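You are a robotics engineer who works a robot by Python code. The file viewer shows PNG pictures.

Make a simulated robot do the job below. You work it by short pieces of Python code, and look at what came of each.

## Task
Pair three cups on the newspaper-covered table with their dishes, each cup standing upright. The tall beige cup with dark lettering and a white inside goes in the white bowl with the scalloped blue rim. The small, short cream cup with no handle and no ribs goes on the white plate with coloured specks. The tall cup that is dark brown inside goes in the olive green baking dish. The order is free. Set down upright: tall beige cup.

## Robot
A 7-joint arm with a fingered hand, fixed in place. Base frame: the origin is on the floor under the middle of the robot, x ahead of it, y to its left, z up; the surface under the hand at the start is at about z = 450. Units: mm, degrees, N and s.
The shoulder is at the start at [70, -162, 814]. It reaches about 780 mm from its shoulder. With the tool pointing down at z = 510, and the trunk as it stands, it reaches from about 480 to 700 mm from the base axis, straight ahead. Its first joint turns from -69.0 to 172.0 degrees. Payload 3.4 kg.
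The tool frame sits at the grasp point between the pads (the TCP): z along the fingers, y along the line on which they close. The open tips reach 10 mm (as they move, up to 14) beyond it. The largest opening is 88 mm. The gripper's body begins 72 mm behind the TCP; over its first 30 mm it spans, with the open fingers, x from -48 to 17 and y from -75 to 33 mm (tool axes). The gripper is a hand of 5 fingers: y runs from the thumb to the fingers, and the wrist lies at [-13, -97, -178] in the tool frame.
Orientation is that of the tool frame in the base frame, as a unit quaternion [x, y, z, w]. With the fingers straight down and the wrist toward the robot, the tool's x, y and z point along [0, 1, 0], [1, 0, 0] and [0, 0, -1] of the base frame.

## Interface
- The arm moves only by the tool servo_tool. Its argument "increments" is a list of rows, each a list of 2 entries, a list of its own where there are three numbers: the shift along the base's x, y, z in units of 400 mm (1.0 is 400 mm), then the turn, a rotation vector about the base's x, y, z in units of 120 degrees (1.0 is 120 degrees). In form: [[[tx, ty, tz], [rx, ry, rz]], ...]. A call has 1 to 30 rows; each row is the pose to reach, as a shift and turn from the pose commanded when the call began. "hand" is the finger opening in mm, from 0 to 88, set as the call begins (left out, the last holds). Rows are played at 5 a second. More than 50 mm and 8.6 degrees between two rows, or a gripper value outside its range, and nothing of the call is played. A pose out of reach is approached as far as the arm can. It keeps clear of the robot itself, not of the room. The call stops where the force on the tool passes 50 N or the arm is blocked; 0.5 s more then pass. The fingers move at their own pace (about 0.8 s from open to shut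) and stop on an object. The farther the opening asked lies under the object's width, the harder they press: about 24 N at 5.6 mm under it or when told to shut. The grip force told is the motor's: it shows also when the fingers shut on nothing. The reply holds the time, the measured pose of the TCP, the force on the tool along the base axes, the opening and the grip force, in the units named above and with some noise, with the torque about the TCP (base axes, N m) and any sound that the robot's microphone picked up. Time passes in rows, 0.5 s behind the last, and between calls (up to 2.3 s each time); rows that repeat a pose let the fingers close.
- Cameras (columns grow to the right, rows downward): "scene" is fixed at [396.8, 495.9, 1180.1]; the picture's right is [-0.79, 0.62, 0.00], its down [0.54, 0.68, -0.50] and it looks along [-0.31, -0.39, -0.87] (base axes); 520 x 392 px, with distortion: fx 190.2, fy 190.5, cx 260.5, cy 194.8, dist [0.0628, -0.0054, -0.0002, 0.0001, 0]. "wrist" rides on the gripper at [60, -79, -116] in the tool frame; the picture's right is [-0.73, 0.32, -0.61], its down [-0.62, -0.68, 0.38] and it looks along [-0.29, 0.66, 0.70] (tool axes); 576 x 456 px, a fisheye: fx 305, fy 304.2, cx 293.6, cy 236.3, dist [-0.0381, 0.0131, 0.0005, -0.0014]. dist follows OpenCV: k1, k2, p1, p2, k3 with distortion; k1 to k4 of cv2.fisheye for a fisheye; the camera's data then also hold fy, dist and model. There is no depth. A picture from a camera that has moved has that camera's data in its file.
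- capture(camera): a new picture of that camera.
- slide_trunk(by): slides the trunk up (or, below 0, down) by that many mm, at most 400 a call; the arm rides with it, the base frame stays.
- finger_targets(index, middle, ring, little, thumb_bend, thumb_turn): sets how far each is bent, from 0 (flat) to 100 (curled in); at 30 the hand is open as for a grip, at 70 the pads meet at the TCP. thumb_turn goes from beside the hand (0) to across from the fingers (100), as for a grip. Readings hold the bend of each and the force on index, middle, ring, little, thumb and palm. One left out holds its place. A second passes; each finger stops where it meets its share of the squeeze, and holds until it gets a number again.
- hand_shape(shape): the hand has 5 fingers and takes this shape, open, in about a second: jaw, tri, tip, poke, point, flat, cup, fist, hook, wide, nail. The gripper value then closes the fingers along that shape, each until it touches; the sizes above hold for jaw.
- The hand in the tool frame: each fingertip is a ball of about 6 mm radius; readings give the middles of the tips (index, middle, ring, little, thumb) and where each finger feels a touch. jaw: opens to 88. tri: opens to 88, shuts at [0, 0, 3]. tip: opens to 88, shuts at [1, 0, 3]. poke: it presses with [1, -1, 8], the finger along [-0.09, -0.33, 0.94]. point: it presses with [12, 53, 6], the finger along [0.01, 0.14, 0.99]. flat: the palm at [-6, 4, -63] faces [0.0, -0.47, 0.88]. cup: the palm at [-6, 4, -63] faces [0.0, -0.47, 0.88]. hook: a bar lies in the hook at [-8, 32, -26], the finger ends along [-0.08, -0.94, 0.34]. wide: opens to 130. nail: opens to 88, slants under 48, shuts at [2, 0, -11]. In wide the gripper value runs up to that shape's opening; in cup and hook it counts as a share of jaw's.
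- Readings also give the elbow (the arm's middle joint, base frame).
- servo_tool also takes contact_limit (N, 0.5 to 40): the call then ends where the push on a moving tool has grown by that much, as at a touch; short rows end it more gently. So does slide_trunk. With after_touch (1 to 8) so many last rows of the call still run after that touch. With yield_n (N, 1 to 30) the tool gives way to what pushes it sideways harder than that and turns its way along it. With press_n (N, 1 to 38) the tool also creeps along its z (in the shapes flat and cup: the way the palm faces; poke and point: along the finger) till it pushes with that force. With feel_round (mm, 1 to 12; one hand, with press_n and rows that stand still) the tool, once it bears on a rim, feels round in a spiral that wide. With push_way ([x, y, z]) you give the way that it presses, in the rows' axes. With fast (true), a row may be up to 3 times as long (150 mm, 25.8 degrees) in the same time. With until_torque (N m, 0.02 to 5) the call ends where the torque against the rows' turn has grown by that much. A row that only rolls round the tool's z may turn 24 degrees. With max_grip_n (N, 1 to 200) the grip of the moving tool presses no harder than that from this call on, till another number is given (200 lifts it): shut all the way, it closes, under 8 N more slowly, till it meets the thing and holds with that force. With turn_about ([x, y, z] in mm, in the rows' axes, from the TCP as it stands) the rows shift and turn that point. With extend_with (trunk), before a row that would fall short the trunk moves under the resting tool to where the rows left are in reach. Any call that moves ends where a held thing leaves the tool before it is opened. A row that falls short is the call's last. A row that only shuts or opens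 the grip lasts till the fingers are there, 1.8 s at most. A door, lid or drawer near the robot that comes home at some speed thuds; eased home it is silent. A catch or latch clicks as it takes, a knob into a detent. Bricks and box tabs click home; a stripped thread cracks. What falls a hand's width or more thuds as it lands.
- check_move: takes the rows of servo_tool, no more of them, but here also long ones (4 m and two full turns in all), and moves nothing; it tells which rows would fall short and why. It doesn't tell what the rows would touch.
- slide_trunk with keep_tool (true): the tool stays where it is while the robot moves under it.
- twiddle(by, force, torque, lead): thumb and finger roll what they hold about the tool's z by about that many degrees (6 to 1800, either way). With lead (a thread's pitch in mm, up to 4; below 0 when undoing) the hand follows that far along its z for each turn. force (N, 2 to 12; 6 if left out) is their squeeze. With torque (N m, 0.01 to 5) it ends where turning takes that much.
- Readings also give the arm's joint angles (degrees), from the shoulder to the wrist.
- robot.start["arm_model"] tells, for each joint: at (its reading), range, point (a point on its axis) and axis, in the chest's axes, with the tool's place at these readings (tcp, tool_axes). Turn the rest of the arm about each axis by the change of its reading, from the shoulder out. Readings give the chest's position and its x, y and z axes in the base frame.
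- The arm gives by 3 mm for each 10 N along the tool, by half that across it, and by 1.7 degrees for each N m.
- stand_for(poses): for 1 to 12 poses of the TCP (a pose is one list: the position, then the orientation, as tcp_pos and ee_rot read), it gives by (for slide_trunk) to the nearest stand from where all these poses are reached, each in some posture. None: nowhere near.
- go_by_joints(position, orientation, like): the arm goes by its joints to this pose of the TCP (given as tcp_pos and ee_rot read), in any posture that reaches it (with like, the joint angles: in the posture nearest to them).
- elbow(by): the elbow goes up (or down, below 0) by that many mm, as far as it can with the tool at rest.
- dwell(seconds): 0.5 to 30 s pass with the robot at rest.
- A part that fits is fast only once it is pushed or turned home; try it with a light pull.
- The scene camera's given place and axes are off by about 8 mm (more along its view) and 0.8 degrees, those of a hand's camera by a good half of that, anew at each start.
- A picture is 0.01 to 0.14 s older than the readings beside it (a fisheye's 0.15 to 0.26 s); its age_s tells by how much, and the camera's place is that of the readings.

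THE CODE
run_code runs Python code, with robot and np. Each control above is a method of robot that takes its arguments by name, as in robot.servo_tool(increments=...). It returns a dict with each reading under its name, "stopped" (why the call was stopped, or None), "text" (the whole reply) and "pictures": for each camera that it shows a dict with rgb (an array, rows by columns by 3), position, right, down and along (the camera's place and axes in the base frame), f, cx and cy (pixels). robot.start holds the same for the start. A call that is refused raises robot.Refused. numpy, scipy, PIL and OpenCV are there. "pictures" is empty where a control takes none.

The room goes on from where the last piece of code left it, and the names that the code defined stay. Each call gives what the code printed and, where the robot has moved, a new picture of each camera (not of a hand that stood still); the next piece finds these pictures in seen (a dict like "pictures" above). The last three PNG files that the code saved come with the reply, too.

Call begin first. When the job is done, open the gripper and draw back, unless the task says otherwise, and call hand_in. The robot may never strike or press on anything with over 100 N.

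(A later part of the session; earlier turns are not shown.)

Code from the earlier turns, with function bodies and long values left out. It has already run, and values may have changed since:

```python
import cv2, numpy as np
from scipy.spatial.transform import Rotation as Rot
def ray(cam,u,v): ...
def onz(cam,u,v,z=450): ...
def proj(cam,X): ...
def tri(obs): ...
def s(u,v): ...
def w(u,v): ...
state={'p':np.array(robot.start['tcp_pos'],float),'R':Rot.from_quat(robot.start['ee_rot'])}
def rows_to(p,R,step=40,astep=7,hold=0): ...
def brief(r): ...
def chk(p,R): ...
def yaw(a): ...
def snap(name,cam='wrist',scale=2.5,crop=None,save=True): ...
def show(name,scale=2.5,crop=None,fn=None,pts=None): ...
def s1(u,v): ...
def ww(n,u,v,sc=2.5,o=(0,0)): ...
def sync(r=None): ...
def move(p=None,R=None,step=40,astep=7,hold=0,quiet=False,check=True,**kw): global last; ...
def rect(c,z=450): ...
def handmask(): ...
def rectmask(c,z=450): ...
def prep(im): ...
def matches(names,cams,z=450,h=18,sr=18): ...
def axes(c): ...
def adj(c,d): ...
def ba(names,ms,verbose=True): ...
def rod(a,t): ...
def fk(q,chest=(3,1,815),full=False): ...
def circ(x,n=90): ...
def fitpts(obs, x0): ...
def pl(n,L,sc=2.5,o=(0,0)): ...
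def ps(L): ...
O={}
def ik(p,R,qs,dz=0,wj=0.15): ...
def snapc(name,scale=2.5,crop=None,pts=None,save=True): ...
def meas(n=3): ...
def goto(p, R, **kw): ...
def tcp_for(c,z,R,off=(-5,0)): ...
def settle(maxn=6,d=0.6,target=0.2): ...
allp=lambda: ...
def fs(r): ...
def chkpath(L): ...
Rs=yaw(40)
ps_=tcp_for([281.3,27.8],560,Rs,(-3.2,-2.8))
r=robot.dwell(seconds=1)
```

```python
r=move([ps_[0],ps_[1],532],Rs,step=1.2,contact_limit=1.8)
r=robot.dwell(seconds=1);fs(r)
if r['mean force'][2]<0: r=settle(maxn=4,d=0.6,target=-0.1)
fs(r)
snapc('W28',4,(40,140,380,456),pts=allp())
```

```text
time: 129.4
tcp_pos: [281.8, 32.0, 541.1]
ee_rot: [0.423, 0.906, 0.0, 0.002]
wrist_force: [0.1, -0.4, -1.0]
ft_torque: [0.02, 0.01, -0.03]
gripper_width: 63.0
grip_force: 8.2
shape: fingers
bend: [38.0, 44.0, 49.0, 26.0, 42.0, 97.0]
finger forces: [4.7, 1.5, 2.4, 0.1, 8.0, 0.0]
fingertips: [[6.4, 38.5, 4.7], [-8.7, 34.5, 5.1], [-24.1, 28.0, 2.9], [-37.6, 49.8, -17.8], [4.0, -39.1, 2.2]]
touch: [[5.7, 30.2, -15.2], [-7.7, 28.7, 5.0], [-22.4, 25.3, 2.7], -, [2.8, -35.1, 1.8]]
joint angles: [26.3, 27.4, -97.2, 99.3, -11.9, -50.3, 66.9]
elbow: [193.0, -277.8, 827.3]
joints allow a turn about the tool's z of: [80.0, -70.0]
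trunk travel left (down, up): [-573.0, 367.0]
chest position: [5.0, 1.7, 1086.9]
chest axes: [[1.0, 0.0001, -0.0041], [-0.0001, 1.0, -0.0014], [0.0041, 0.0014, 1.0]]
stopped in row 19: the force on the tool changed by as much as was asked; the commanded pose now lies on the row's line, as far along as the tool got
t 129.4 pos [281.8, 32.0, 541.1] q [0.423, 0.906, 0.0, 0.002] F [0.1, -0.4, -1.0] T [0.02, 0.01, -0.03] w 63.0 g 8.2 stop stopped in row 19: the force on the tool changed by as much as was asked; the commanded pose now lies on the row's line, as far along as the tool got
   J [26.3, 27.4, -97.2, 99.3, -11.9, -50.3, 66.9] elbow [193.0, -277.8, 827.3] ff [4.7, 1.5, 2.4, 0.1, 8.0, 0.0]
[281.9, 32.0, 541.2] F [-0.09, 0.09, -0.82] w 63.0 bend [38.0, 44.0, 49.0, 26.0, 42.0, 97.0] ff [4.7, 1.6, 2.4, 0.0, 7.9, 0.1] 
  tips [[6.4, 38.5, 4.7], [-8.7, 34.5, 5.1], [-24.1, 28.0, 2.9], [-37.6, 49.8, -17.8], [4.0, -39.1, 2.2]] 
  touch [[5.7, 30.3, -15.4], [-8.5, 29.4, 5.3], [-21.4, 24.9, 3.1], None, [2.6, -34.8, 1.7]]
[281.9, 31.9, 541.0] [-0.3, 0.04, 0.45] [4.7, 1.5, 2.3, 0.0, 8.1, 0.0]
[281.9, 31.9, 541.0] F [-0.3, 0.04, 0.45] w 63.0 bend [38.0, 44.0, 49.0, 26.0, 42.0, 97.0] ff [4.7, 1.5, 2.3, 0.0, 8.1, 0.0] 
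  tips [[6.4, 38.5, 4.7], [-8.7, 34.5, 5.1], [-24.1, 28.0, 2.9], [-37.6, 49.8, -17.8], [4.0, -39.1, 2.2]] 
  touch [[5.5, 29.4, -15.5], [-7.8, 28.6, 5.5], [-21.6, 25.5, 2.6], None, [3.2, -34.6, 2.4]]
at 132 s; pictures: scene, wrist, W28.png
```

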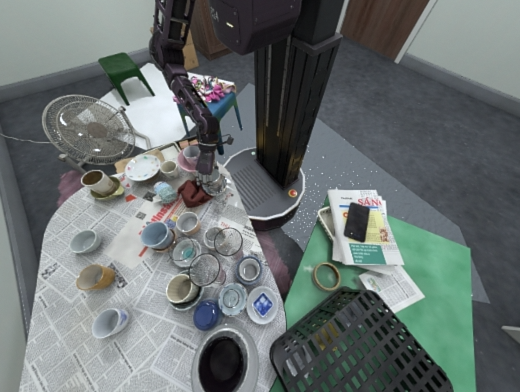

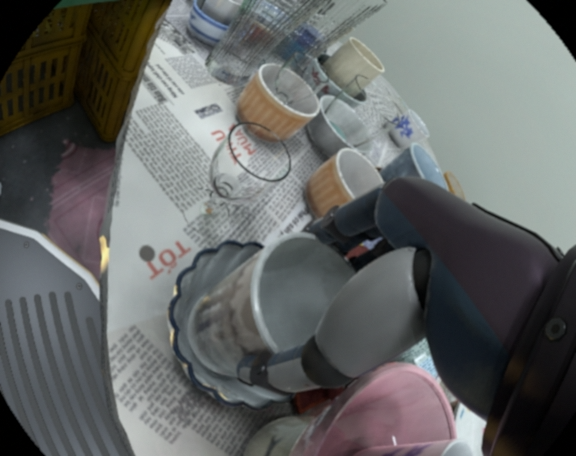

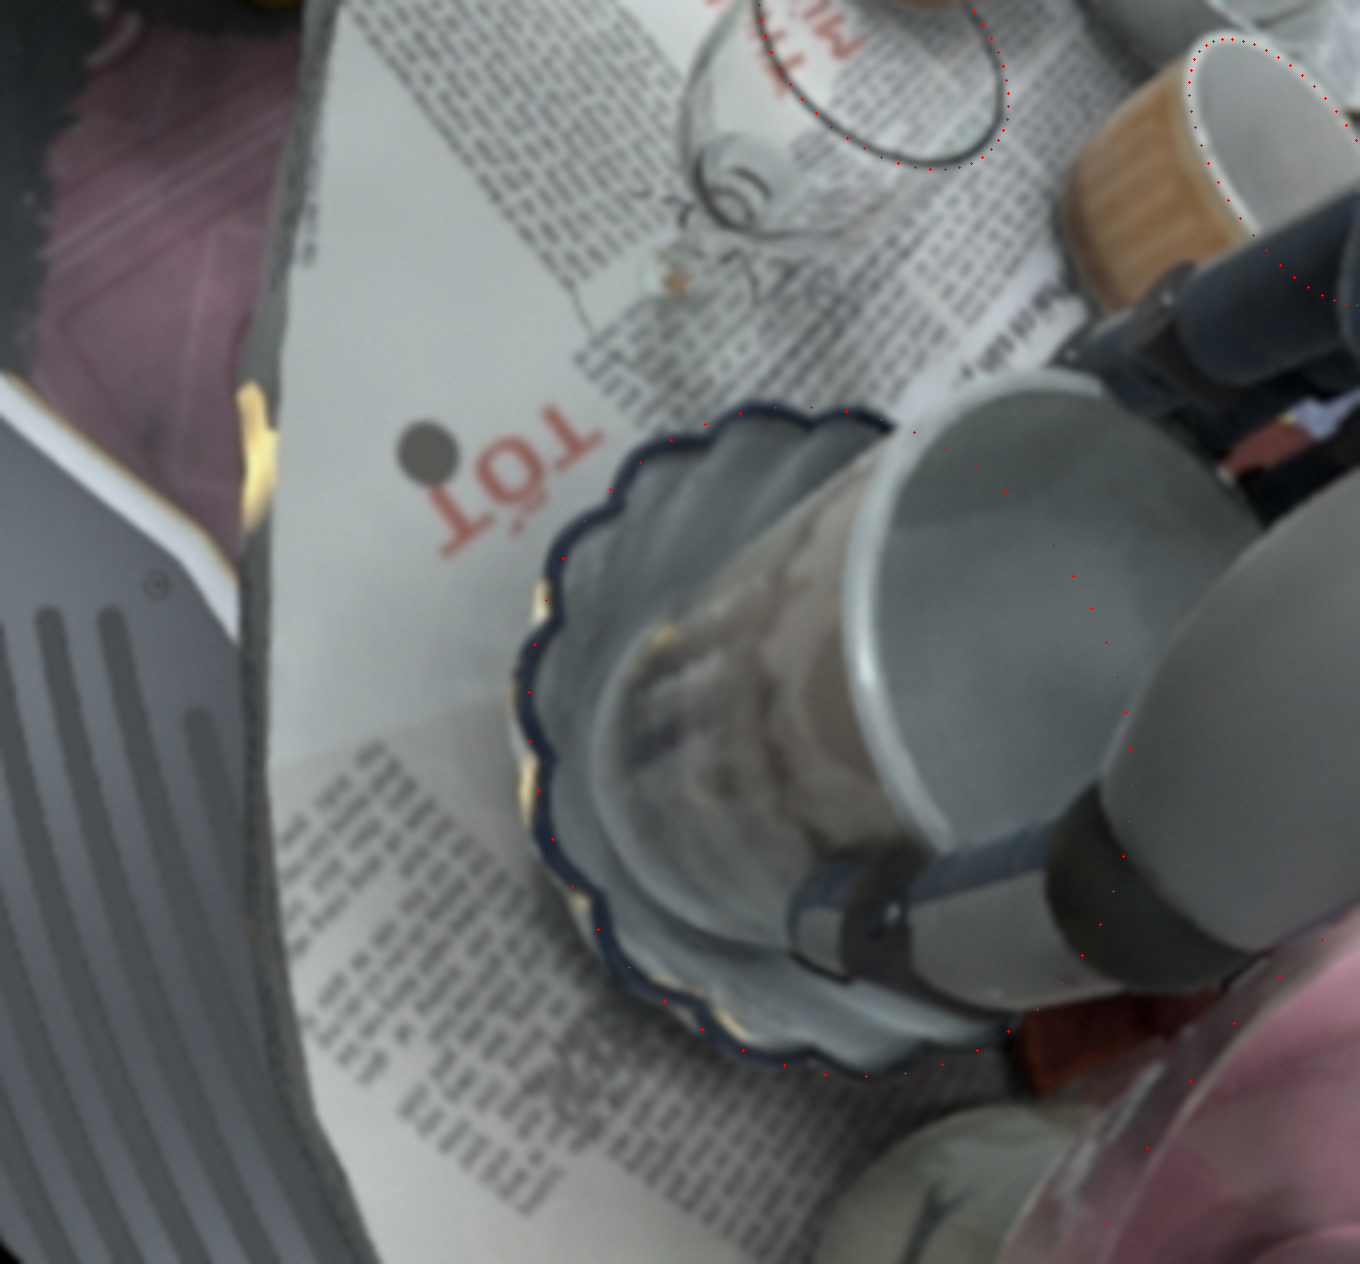

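```python
r=robot.finger_targets(index=24,middle=24,ring=24,little=25,thumb_bend=22);fs(r)
r=robot.dwell(seconds=0.8);fs(r)
if max(r['finger forces'])<0.5:
    r=move(state['p']+[0,0,35],step=5,contact_limit=2.5)
    if not r['stopped']: r=move(state['p']+[0,5,70],step=15,hold=1)
O['beige2']=(np.array([281.7,27.8,557.5,35.1]),0)
allp=lambda:[(circ(v[0],50),(255,0,0)) for k,v in O.items() if k not in('brown','beige')]
snapc('W29',4,(40,140,380,456),pts=allp())
snap('S7','scene',8,(140,110,270,220))
```

```text
[282.0, 31.8, 540.8] F [-0.17, 0.27, 0.15] w 85.6 bend [33.0, 25.0, 28.0, 26.0, 35.0, 100.0] ff [0.0, 0.1, 0.0, 0.0, 0.0, 0.0] 
  tips [[5.8, 44.9, 4.8], [-8.6, 57.4, 2.4], [-24.3, 52.4, 0.4], [-37.6, 49.8, -17.8], [-0.9, -55.6, -1.1]] 
  touch None
[281.9, 31.9, 540.8] F [0.22, -0.12, 0.12] w 87.4 bend [32.0, 24.0, 24.0, 26.0, 26.0, 98.0] ff [0.0, 0.0, 0.0, 0.0, 0.0, 0.0] 
  tips [[6.6, 46.2, 3.8], [-9.2, 58.1, 2.5], [-24.0, 57.2, -2.5], [-37.6, 49.8, -17.8], [-0.9, -55.6, -1.1]] 
  touch None
t 136.2 pos [281.9, 31.2, 574.7] q [0.422, 0.906, 0.0, 0.0] F [0.6, -1.1, -0.1] T [0.0, 0.0, 0.08] w 97.5 g 0.0 stop None
   J [28.1, 29.6, -96.5, 107.9, -8.5, -56.2, 64.1] elbow [200.8, -290.3, 834.2] ff [0.0, 0.0, 0.1, 0.0, 0.1, 0.1]
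t 137.6 pos [281.5, 37.8, 646.1] q [0.423, 0.906, -0.001, 0.0] F [0.4, 0.1, -0.3] T [0.01, 0.02, 0.02] w 97.4 g 0.0 stop None
   J [32.6, 31.1, -94.9, 122.7, -2.0, -68.9, 60.6] elbow [218.3, -297.3, 848.7] ff [0.0, 0.1, 0.0, 0.1, 0.0, 0.0]
at 138 s; pictures: scene, wrist, W29.png, S7.png
```

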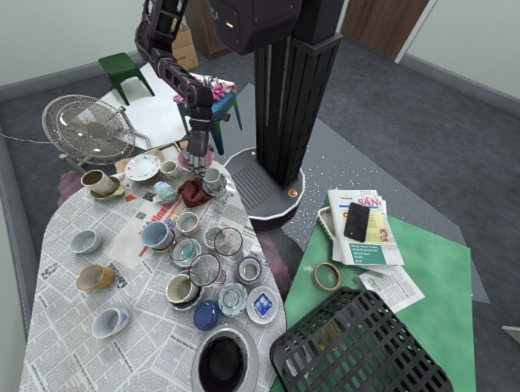

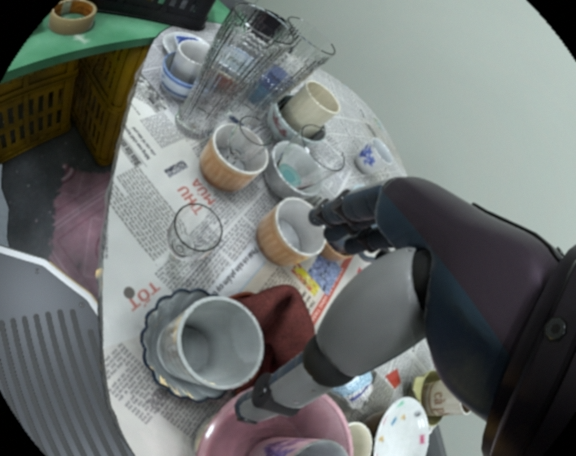

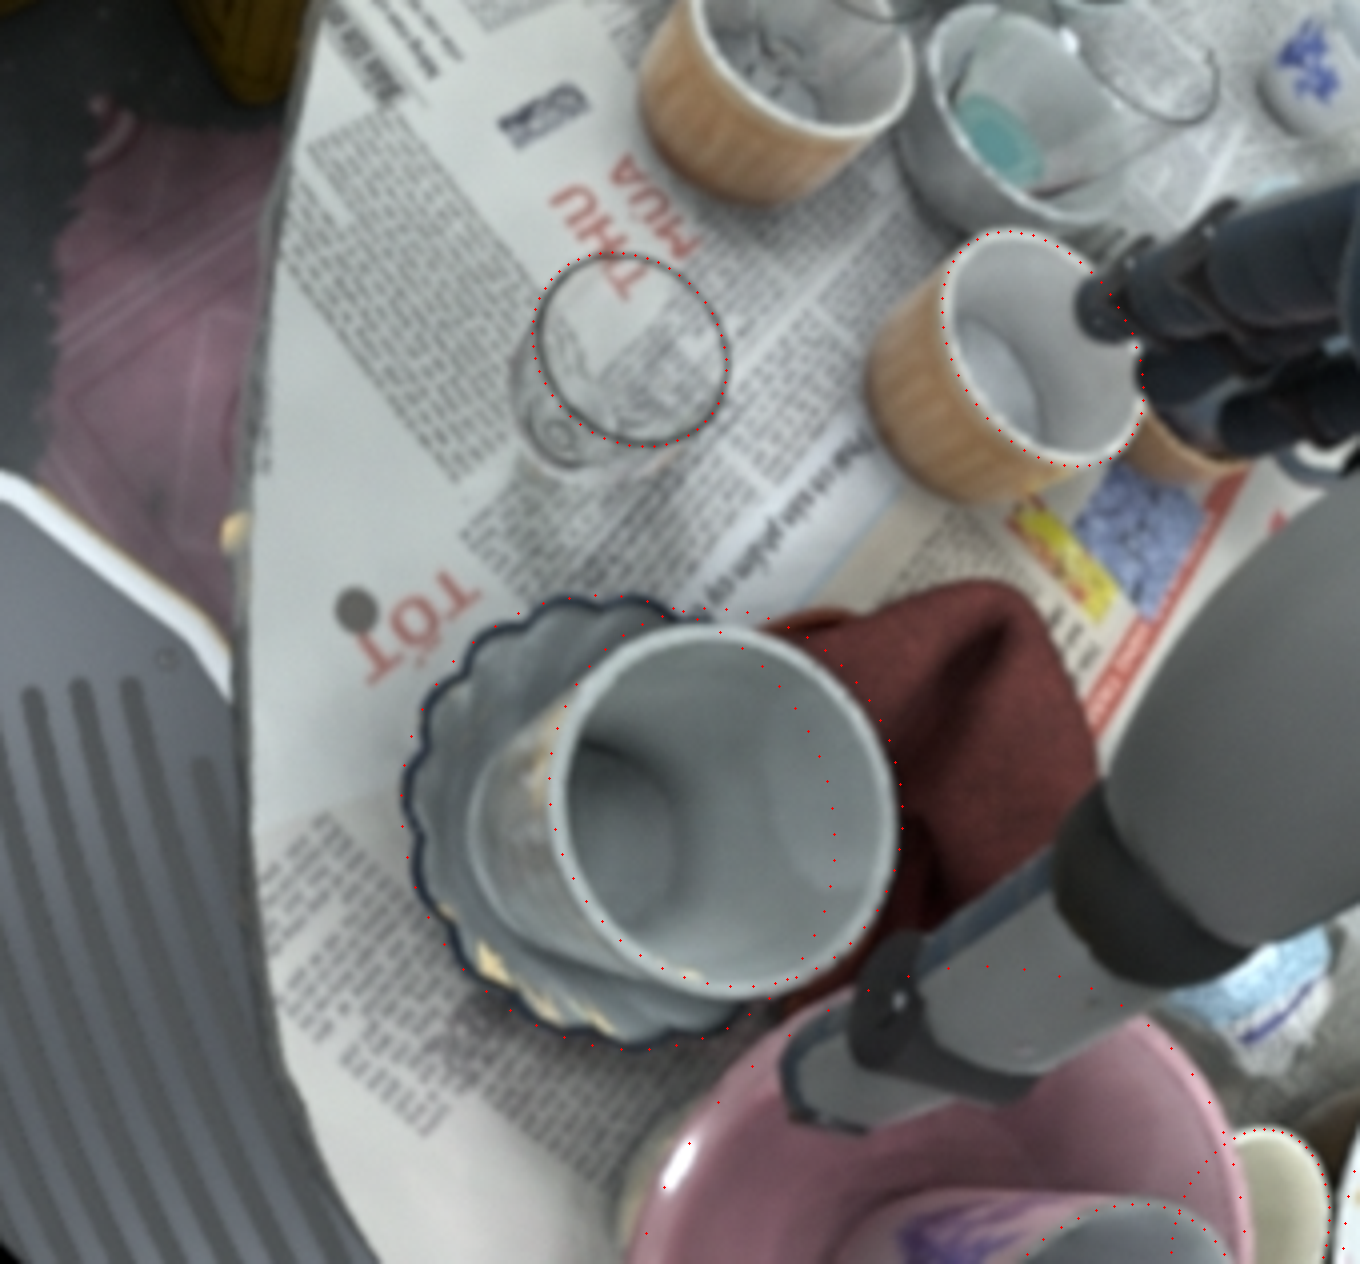

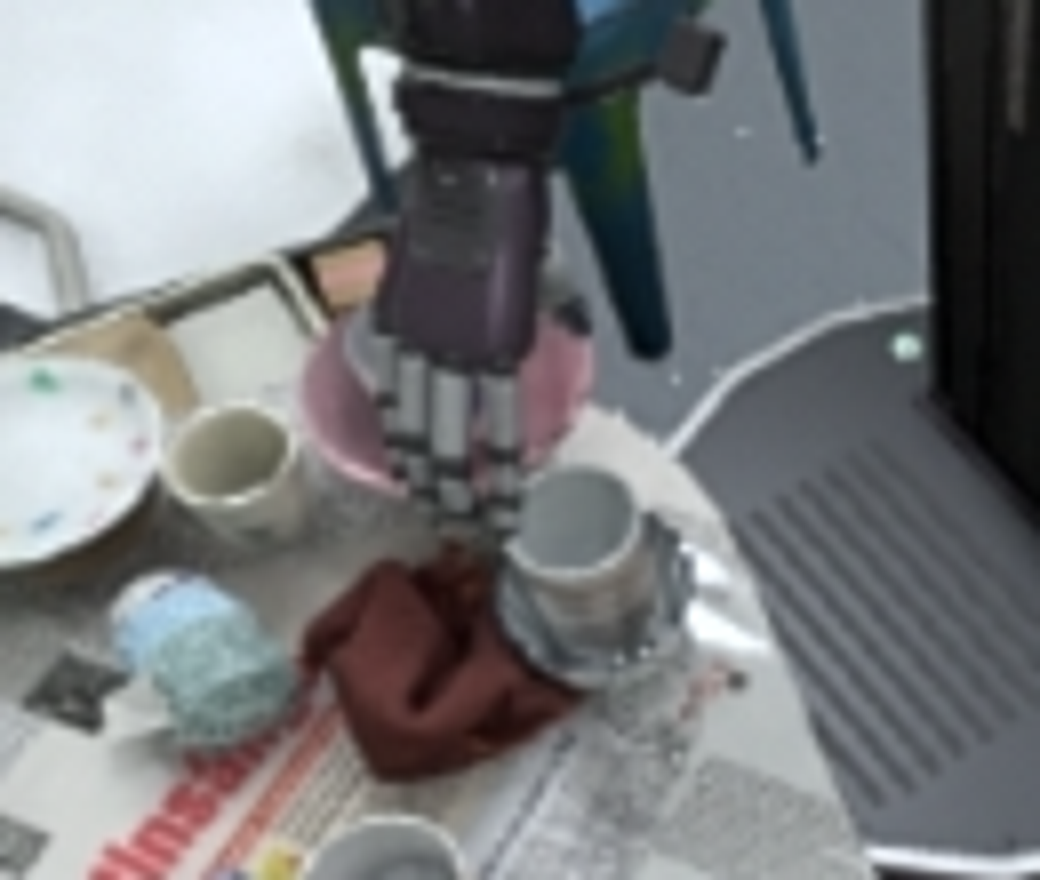

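```python
move([290,38,675],Rs,step=20)
move([390,-10,680],yaw(60),step=25,astep=5)
Rc=yaw(80)
move([400,-150,670],Rc,step=25,astep=5,hold=1)
r=robot.slide_trunk(by=-130,keep_tool=True);brief(r);sync()
r=robot.finger_targets(index=26,middle=26,ring=26,little=22,thumb_bend=24)
pc=tcp_for(O['cream'][0],590,Rc,(-4,-2.5));print(pc)
goto(pc,Rc,step=15,hold=1)
snapc('W30',4,(40,140,380,456),pts=allp())
chkpath([([pc[0],pc[1],495],Rc),([pc[0],pc[1]+12,600],Rc),([478,-208,600],Rc),([478,-208,540],Rc)])
```

```text
t 139.0 pos [289.5, 39.0, 676.0] q [0.423, 0.906, 0.0, 0.0] F [-0.4, 0.3, -0.3] T [0.01, -0.03, -0.01] w 97.4 g 0.0 stop None
   J [36.0, 31.0, -93.8, 127.4, 2.4, -73.3, 60.0] elbow [234.4, -297.7, 858.7] ff [0.0, 0.0, 0.0, 0.0, 0.0, 0.1]
t 140.4 pos [390.2, -9.9, 680.0] q [0.26, 0.966, 0.001, -0.002] F [0.2, 0.5, -1.5] T [0.01, 0.0, -0.01] w 97.4 g 0.1 stop None
   J [57.9, 40.1, -99.2, 112.4, 35.8, -39.7, 30.6] elbow [282.0, -337.2, 946.7] ff [0.1, 0.0, 0.1, 0.0, 0.0, 0.0]
t 142.1 pos [400.6, -149.3, 669.6] q [0.088, 0.996, 0.001, -0.003] F [0.5, -0.4, -0.1] T [0.02, 0.03, -0.02] w 97.4 g 0.1 stop None
   J [73.0, 54.0, -118.2, 99.7, 110.5, -22.2, -59.0] elbow [259.5, -398.3, 1017.1] ff [0.0, 0.0, 0.1, 0.0, 0.0, 0.0]
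t 144.7 pos [400.3, -149.3, 669.9] q [0.087, 0.996, 0.0, -0.002] F [0.1, -0.2, 0.0] T [0.03, -0.01, -0.01] w 97.4 g 0.0 stop None
   J [94.5, 62.9, -119.9, 116.1, 106.8, -34.6, -43.1] elbow [233.0, -424.2, 958.0] ff [0.0, 0.0, 0.1, 0.0, 0.0, 0.1]
[ 391.9 -150.7  590. ]
t 148.1 pos [391.5, -150.8, 588.1] q [0.087, 0.996, 0.0, -0.002] F [0.0, -0.1, 0.7] T [0.01, 0.03, -0.02] w 93.4 g 0.1 stop None
   J [81.1, 58.8, -120.1, 108.9, 104.2, -25.5, -49.2] elbow [245.6, -413.8, 917.1] ff [0.1, 0.0, 0.0, 0.0, 0.1, 0.1]
11 every row is in reach
fingertips at the last pose, as now bent (base frame): [[481.0, -154.0, 540.0], [496.0, -156.0, 537.0], [511.0, -158.0, 541.0], [524.0, -164.0, 559.0], [469.0, -262.0, 540.0]]
at 150 s; pictures: scene, wrist, W30.png
```

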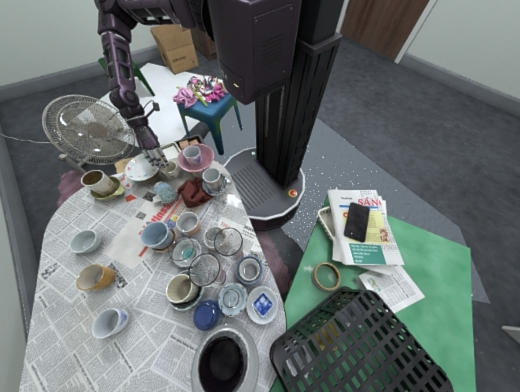

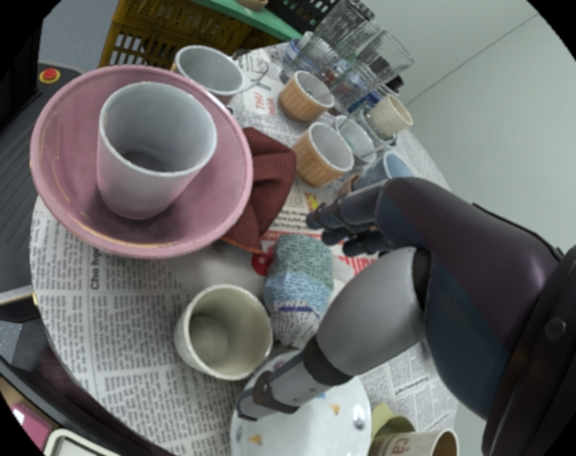

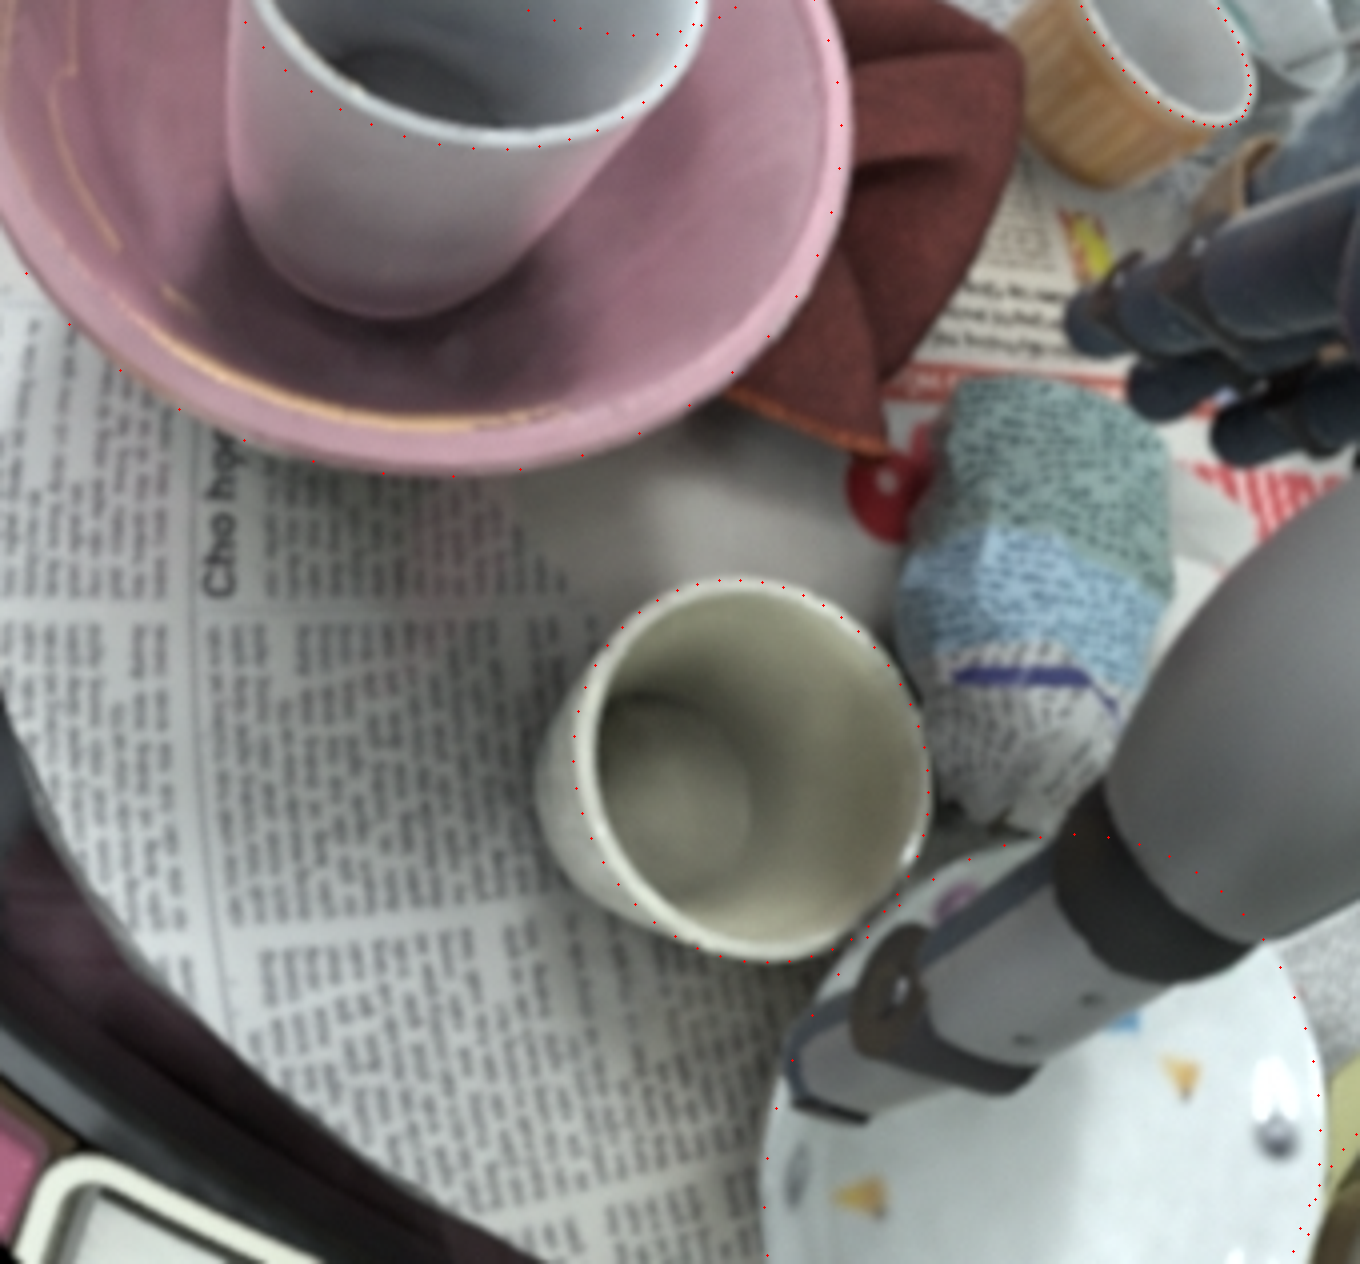

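```python
r=goto([pc[0],pc[1],532],Rc,step=6,hold=1,contact_limit=2.5)
snapc('W31',4,(40,140,380,456),pts=allp())
if not r['stopped']:
    r=move([pc[0],pc[1],496],Rc,step=4,hold=1,contact_limit=2)
    r=robot.dwell(seconds=1);fs(r)
snapc('W32',4,(40,140,380,456),pts=allp())
snap('S8','scene',8,(110,110,240,220))
```

```text
t 152.5 pos [391.6, -151.6, 532.2] q [0.087, 0.996, -0.003, 0.0] F [-0.4, -0.1, 0.1] T [0.01, 0.0, -0.02] w 93.4 g 0.0 stop None
   J [71.0, 54.8, -117.2, 100.5, 106.5, -21.4, -56.8] elbow [254.9, -396.6, 884.1] ff [0.1, 0.0, 0.1, 0.1, 0.0, 0.0]
t 156.5 pos [391.9, -150.7, 496.5] q [0.087, 0.996, 0.0, 0.002] F [0.3, 0.2, -0.3] T [-0.03, 0.02, 0.02] w 93.3 g 0.1 stop None
   J [64.5, 52.0, -114.3, 94.2, 111.6, -19.9, -64.9] elbow [255.8, -388.6, 855.1] ff [0.0, 0.0, 0.0, 0.0, 0.0, 0.0]
[392.1, -150.4, 496.7] F [-0.23, 0.12, 0.12] w 93.3 bend [26.0, 26.0, 26.0, 23.0, 21.0, 98.0] ff [0.0, 0.0, 0.1, 0.0, 0.1, 0.0] 
  tips [[5.8, 53.6, -0.2], [-9.1, 54.5, 2.6], [-23.3, 54.8, -1.3], [-37.9, 51.5, -18.9], [-0.8, -53.9, 0.2]] 
  touch None
at 158 s; pictures: scene, wrist, W31.png, W32.png, S8.png
```

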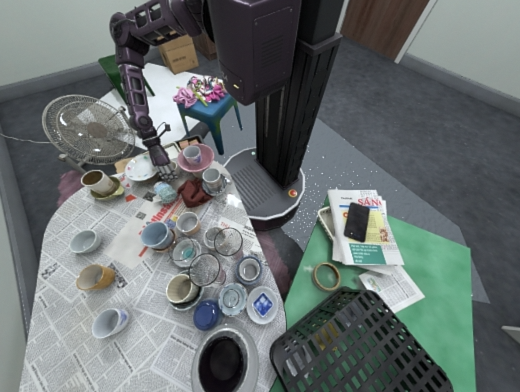

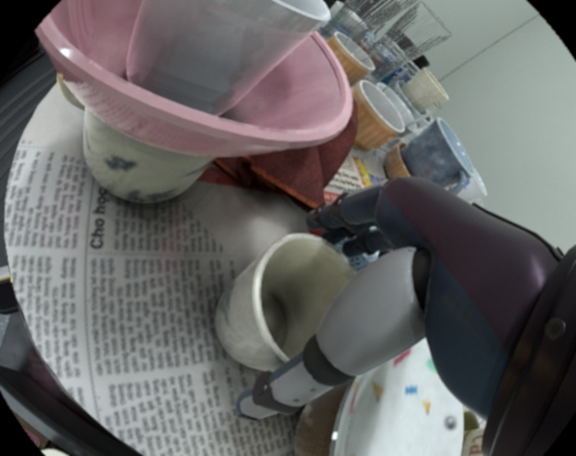

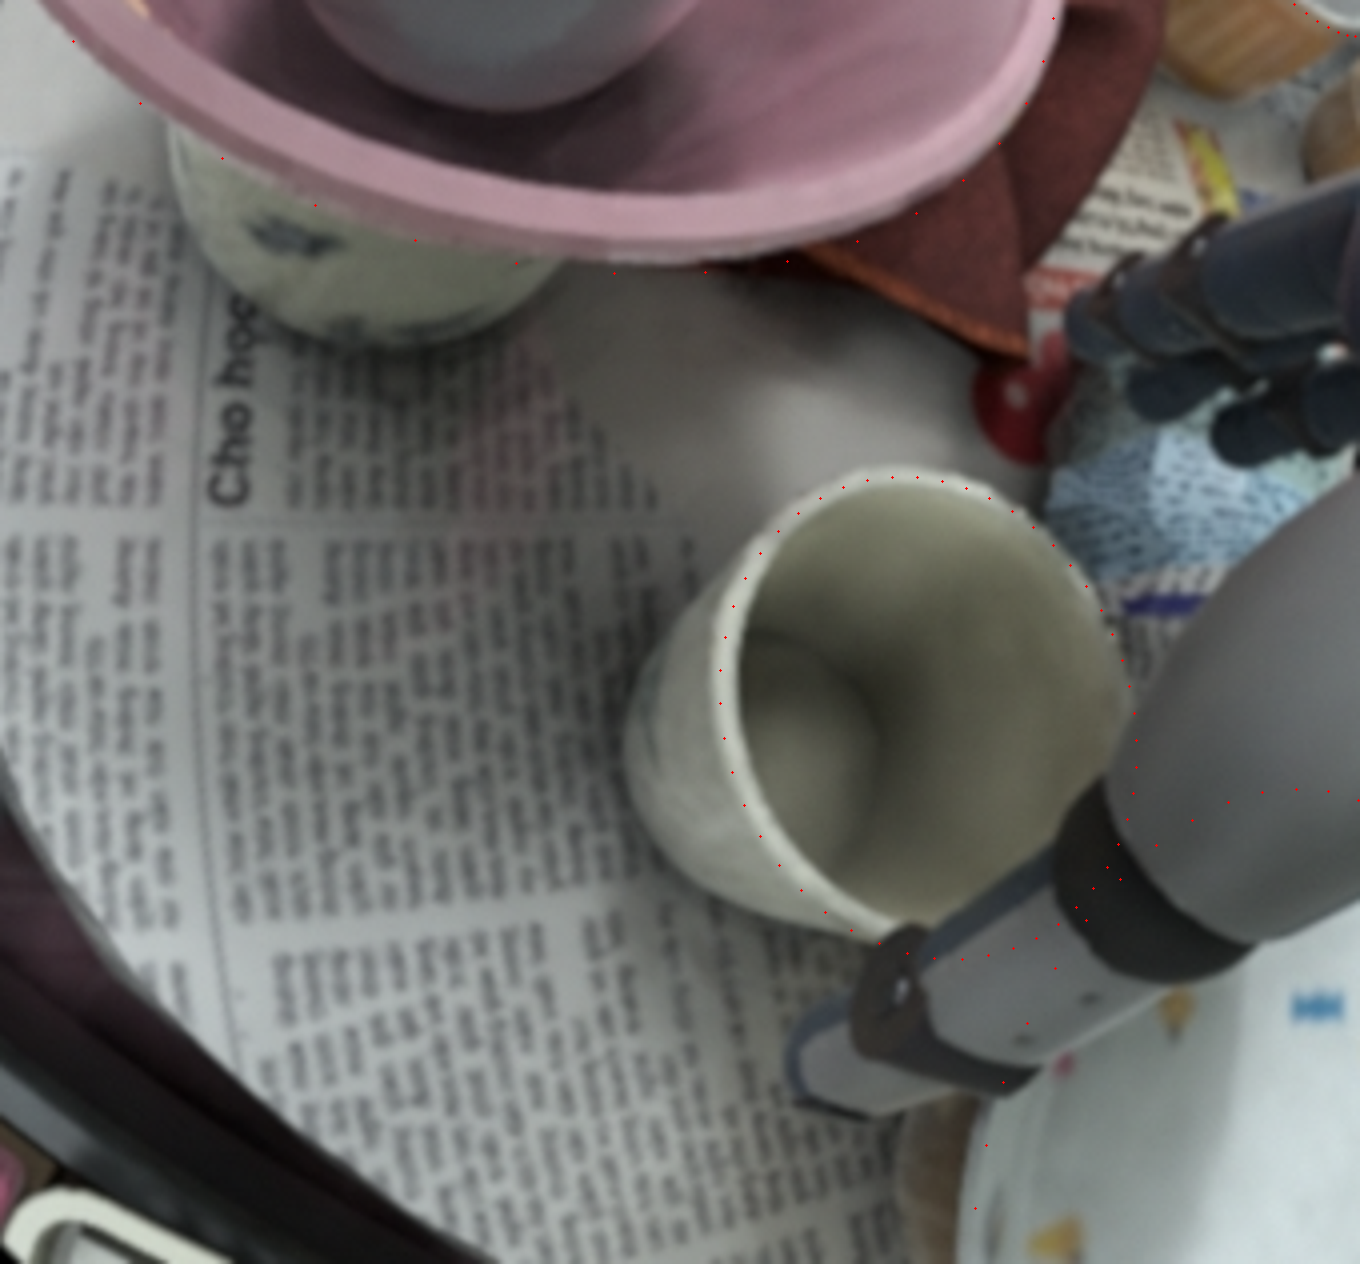

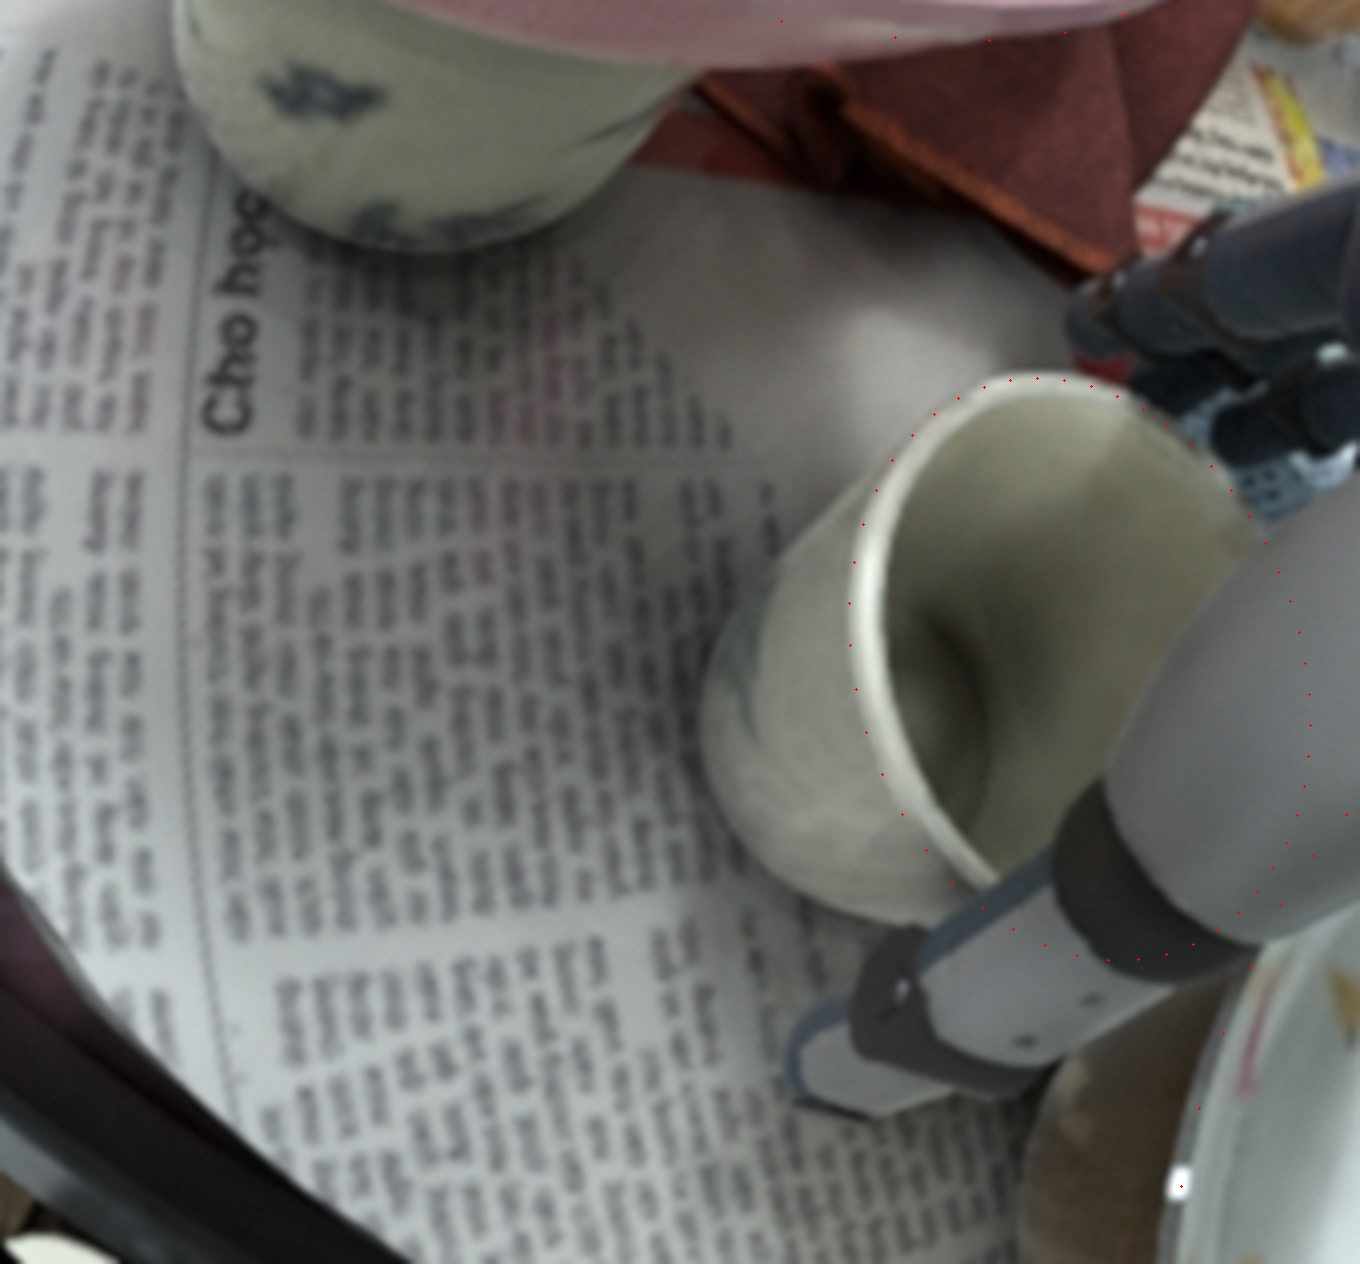

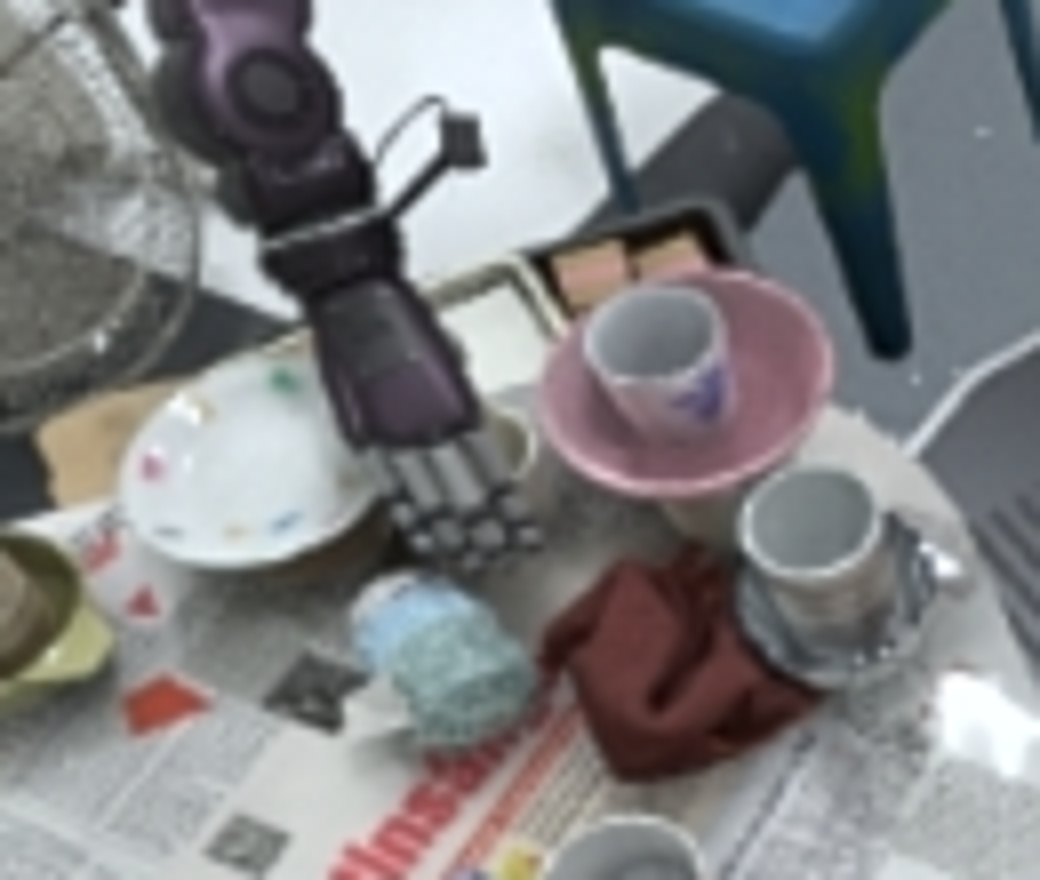

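```python
r=robot.finger_targets(index=58,middle=56,ring=54,thumb_bend=62);fs(r)
r=robot.dwell(seconds=1);fs(r)
r=robot.dwell(seconds=1);fs(r)
snapc('W33',4,(40,140,380,456),pts=allp())
```

```text
[392.2, -150.4, 496.7] F [-0.23, 0.21, 0.04] w 58.3 bend [37.0, 40.0, 44.0, 23.0, 38.0, 97.0] ff [4.6, 3.1, 0.8, 0.0, 8.5, 0.1] 
  tips [[5.8, 41.9, 3.5], [-9.5, 37.5, 4.7], [-24.1, 34.5, 2.3], [-37.9, 51.5, -18.9], [2.9, -31.3, 5.0]] 
  touch [[6.0, 36.3, -15.6], [-9.8, 33.4, 5.3], [-20.2, 30.0, 0.8], None, [3.1, -28.7, -16.5]]
[392.1, -150.2, 497.0] F [0.07, 0.77, 1.1] w 62.4 bend [34.0, 41.0, 46.0, 23.0, 37.0, 97.0] ff [7.6, 3.0, 1.9, 0.0, 11.1, 0.0] 
  tips [[5.7, 44.0, 3.8], [-10.5, 36.9, 5.3], [-23.9, 31.7, 4.3], [-37.9, 51.5, -18.9], [3.1, -33.4, 4.4]] 
  touch [[5.3, 33.7, -15.7], [-9.5, 32.6, 4.1], [-21.5, 27.8, 3.3], None, [2.6, -29.8, -16.0]]
[392.0, -150.2, 497.0] F [0.07, 0.65, 0.71] w 62.4 bend [34.0, 41.0, 46.0, 23.0, 37.0, 97.0] ff [7.4, 3.0, 1.9, 0.1, 11.2, 0.1] 
  tips [[5.7, 44.0, 3.8], [-10.5, 36.9, 5.3], [-23.9, 31.7, 4.3], [-37.9, 51.5, -18.9], [3.1, -33.4, 4.4]] 
  touch [[5.5, 34.0, -14.9], [-8.6, 32.7, 3.7], [-22.4, 28.3, 2.4], None, [3.3, -30.7, -15.8]]
at 162 s; pictures: scene, wrist, W33.png
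```

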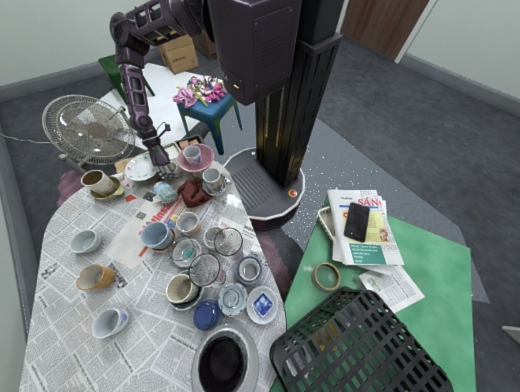

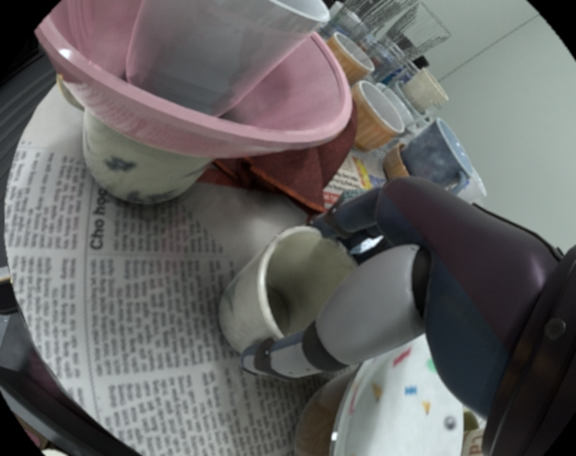

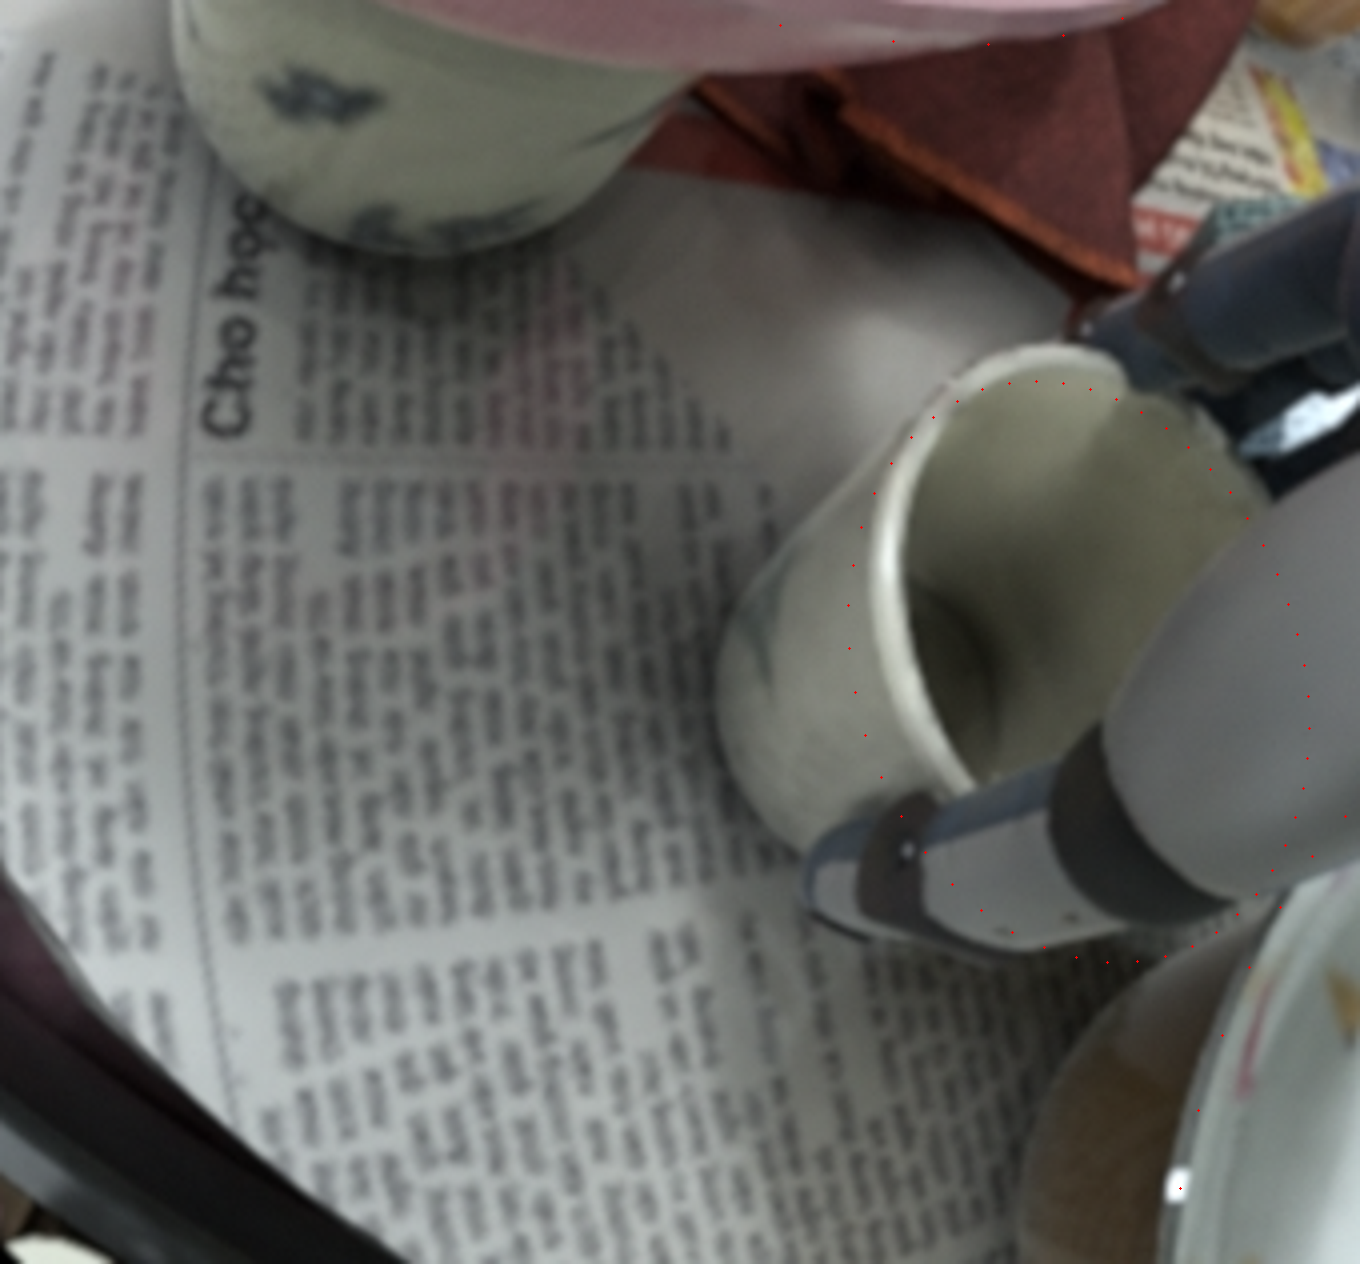

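```python
p0=state['p'].copy()
r=move(p0+[-2,3,3],Rc,step=1.2,hold=1,check=False)
r=robot.dwell(seconds=1);fs(r)
r=move(p0+[-2,5,25],Rc,step=3,contact_limit=2)
if not r['stopped']: r=move(p0+[2,3,70],Rc,step=5,contact_limit=2)
if not r['stopped']: r=move(p0+[15,-5,100],Rc,step=8,hold=1)
r=robot.dwell(seconds=1);fs(r)
snapc('W34',4,(40,140,380,456),pts=allp())
snap('S9','scene',8,(110,110,240,220))
```

```text
t 162.8 pos [391.0, -148.7, 499.7] q [0.088, 0.996, 0.0, 0.002] F [-0.6, -0.3, -0.7] T [0.0, 0.0, -0.05] w 62.3 g 11.3 stop None
   J [65.3, 52.0, -115.3, 95.3, 110.2, -19.3, -63.0] elbow [257.9, -388.4, 855.9] ff [7.0, 2.8, 2.0, 0.0, 11.4, 0.0]
[391.0, -148.6, 499.7] F [-0.18, 0.11, -1.11] w 62.3 bend [34.0, 42.0, 46.0, 23.0, 37.0, 97.0] ff [6.9, 2.8, 1.9, 0.0, 11.4, 0.1] 
  tips [[5.9, 43.1, 4.4], [-10.1, 36.0, 5.1], [-23.9, 31.7, 4.3], [-37.9, 51.5, -18.9], [3.1, -33.4, 4.4]] 
  touch [[4.7, 34.9, -14.5], [-9.1, 31.3, 4.3], [-22.0, 27.8, 2.4], None, [3.2, -30.4, -16.2]]
t 165.9 pos [391.2, -145.0, 521.3] q [0.088, 0.996, 0.0, 0.002] F [0.4, 0.0, -1.1] T [-0.02, 0.02, 0.03] w 62.3 g 11.4 stop None
   J [70.6, 53.2, -118.6, 99.6, 107.2, -19.2, -57.3] elbow [259.2, -394.7, 875.5] ff [6.9, 2.7, 1.9, 0.0, 11.4, 0.1]
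t 168.3 pos [394.7, -148.0, 566.5] q [0.087, 0.996, 0.0, 0.002] F [-0.1, -0.4, -1.2] T [0.03, -0.01, 0.03] w 62.2 g 11.8 stop None
   J [78.1, 56.6, -120.3, 105.9, 104.3, -22.6, -51.1] elbow [254.5, -408.7, 904.2] ff [7.0, 2.7, 2.0, 0.0, 11.3, 0.0]
t 169.7 pos [406.6, -153.9, 596.7] q [0.088, 0.996, 0.0, 0.002] F [0.5, 0.4, -0.7] T [0.02, 0.02, 0.01] w 62.2 g 11.3 stop None
   J [81.1, 58.9, -117.3, 106.7, 107.3, -28.2, -52.2] elbow [248.5, -411.5, 915.9] ff [7.0, 2.8, 1.9, 0.0, 11.4, 0.0]
[406.3, -153.8, 596.3] F [-0.04, 0.29, -1.08] w 62.2 bend [34.0, 42.0, 46.0, 23.0, 37.0, 97.0] ff [6.9, 2.8, 2.0, 0.2, 11.4, 0.0] 
  tips [[5.9, 43.1, 4.4], [-10.1, 36.0, 5.1], [-23.9, 31.7, 4.3], [-37.9, 51.5, -18.9], [3.1, -33.4, 4.4]] 
  touch [[5.3, 34.1, -14.8], [-9.2, 32.0, 4.5], [-23.1, 28.7, 2.9], None, [2.2, -29.9, -16.1]]
at 171 s; pictures: scene, wrist, W34.png, S9.png
```

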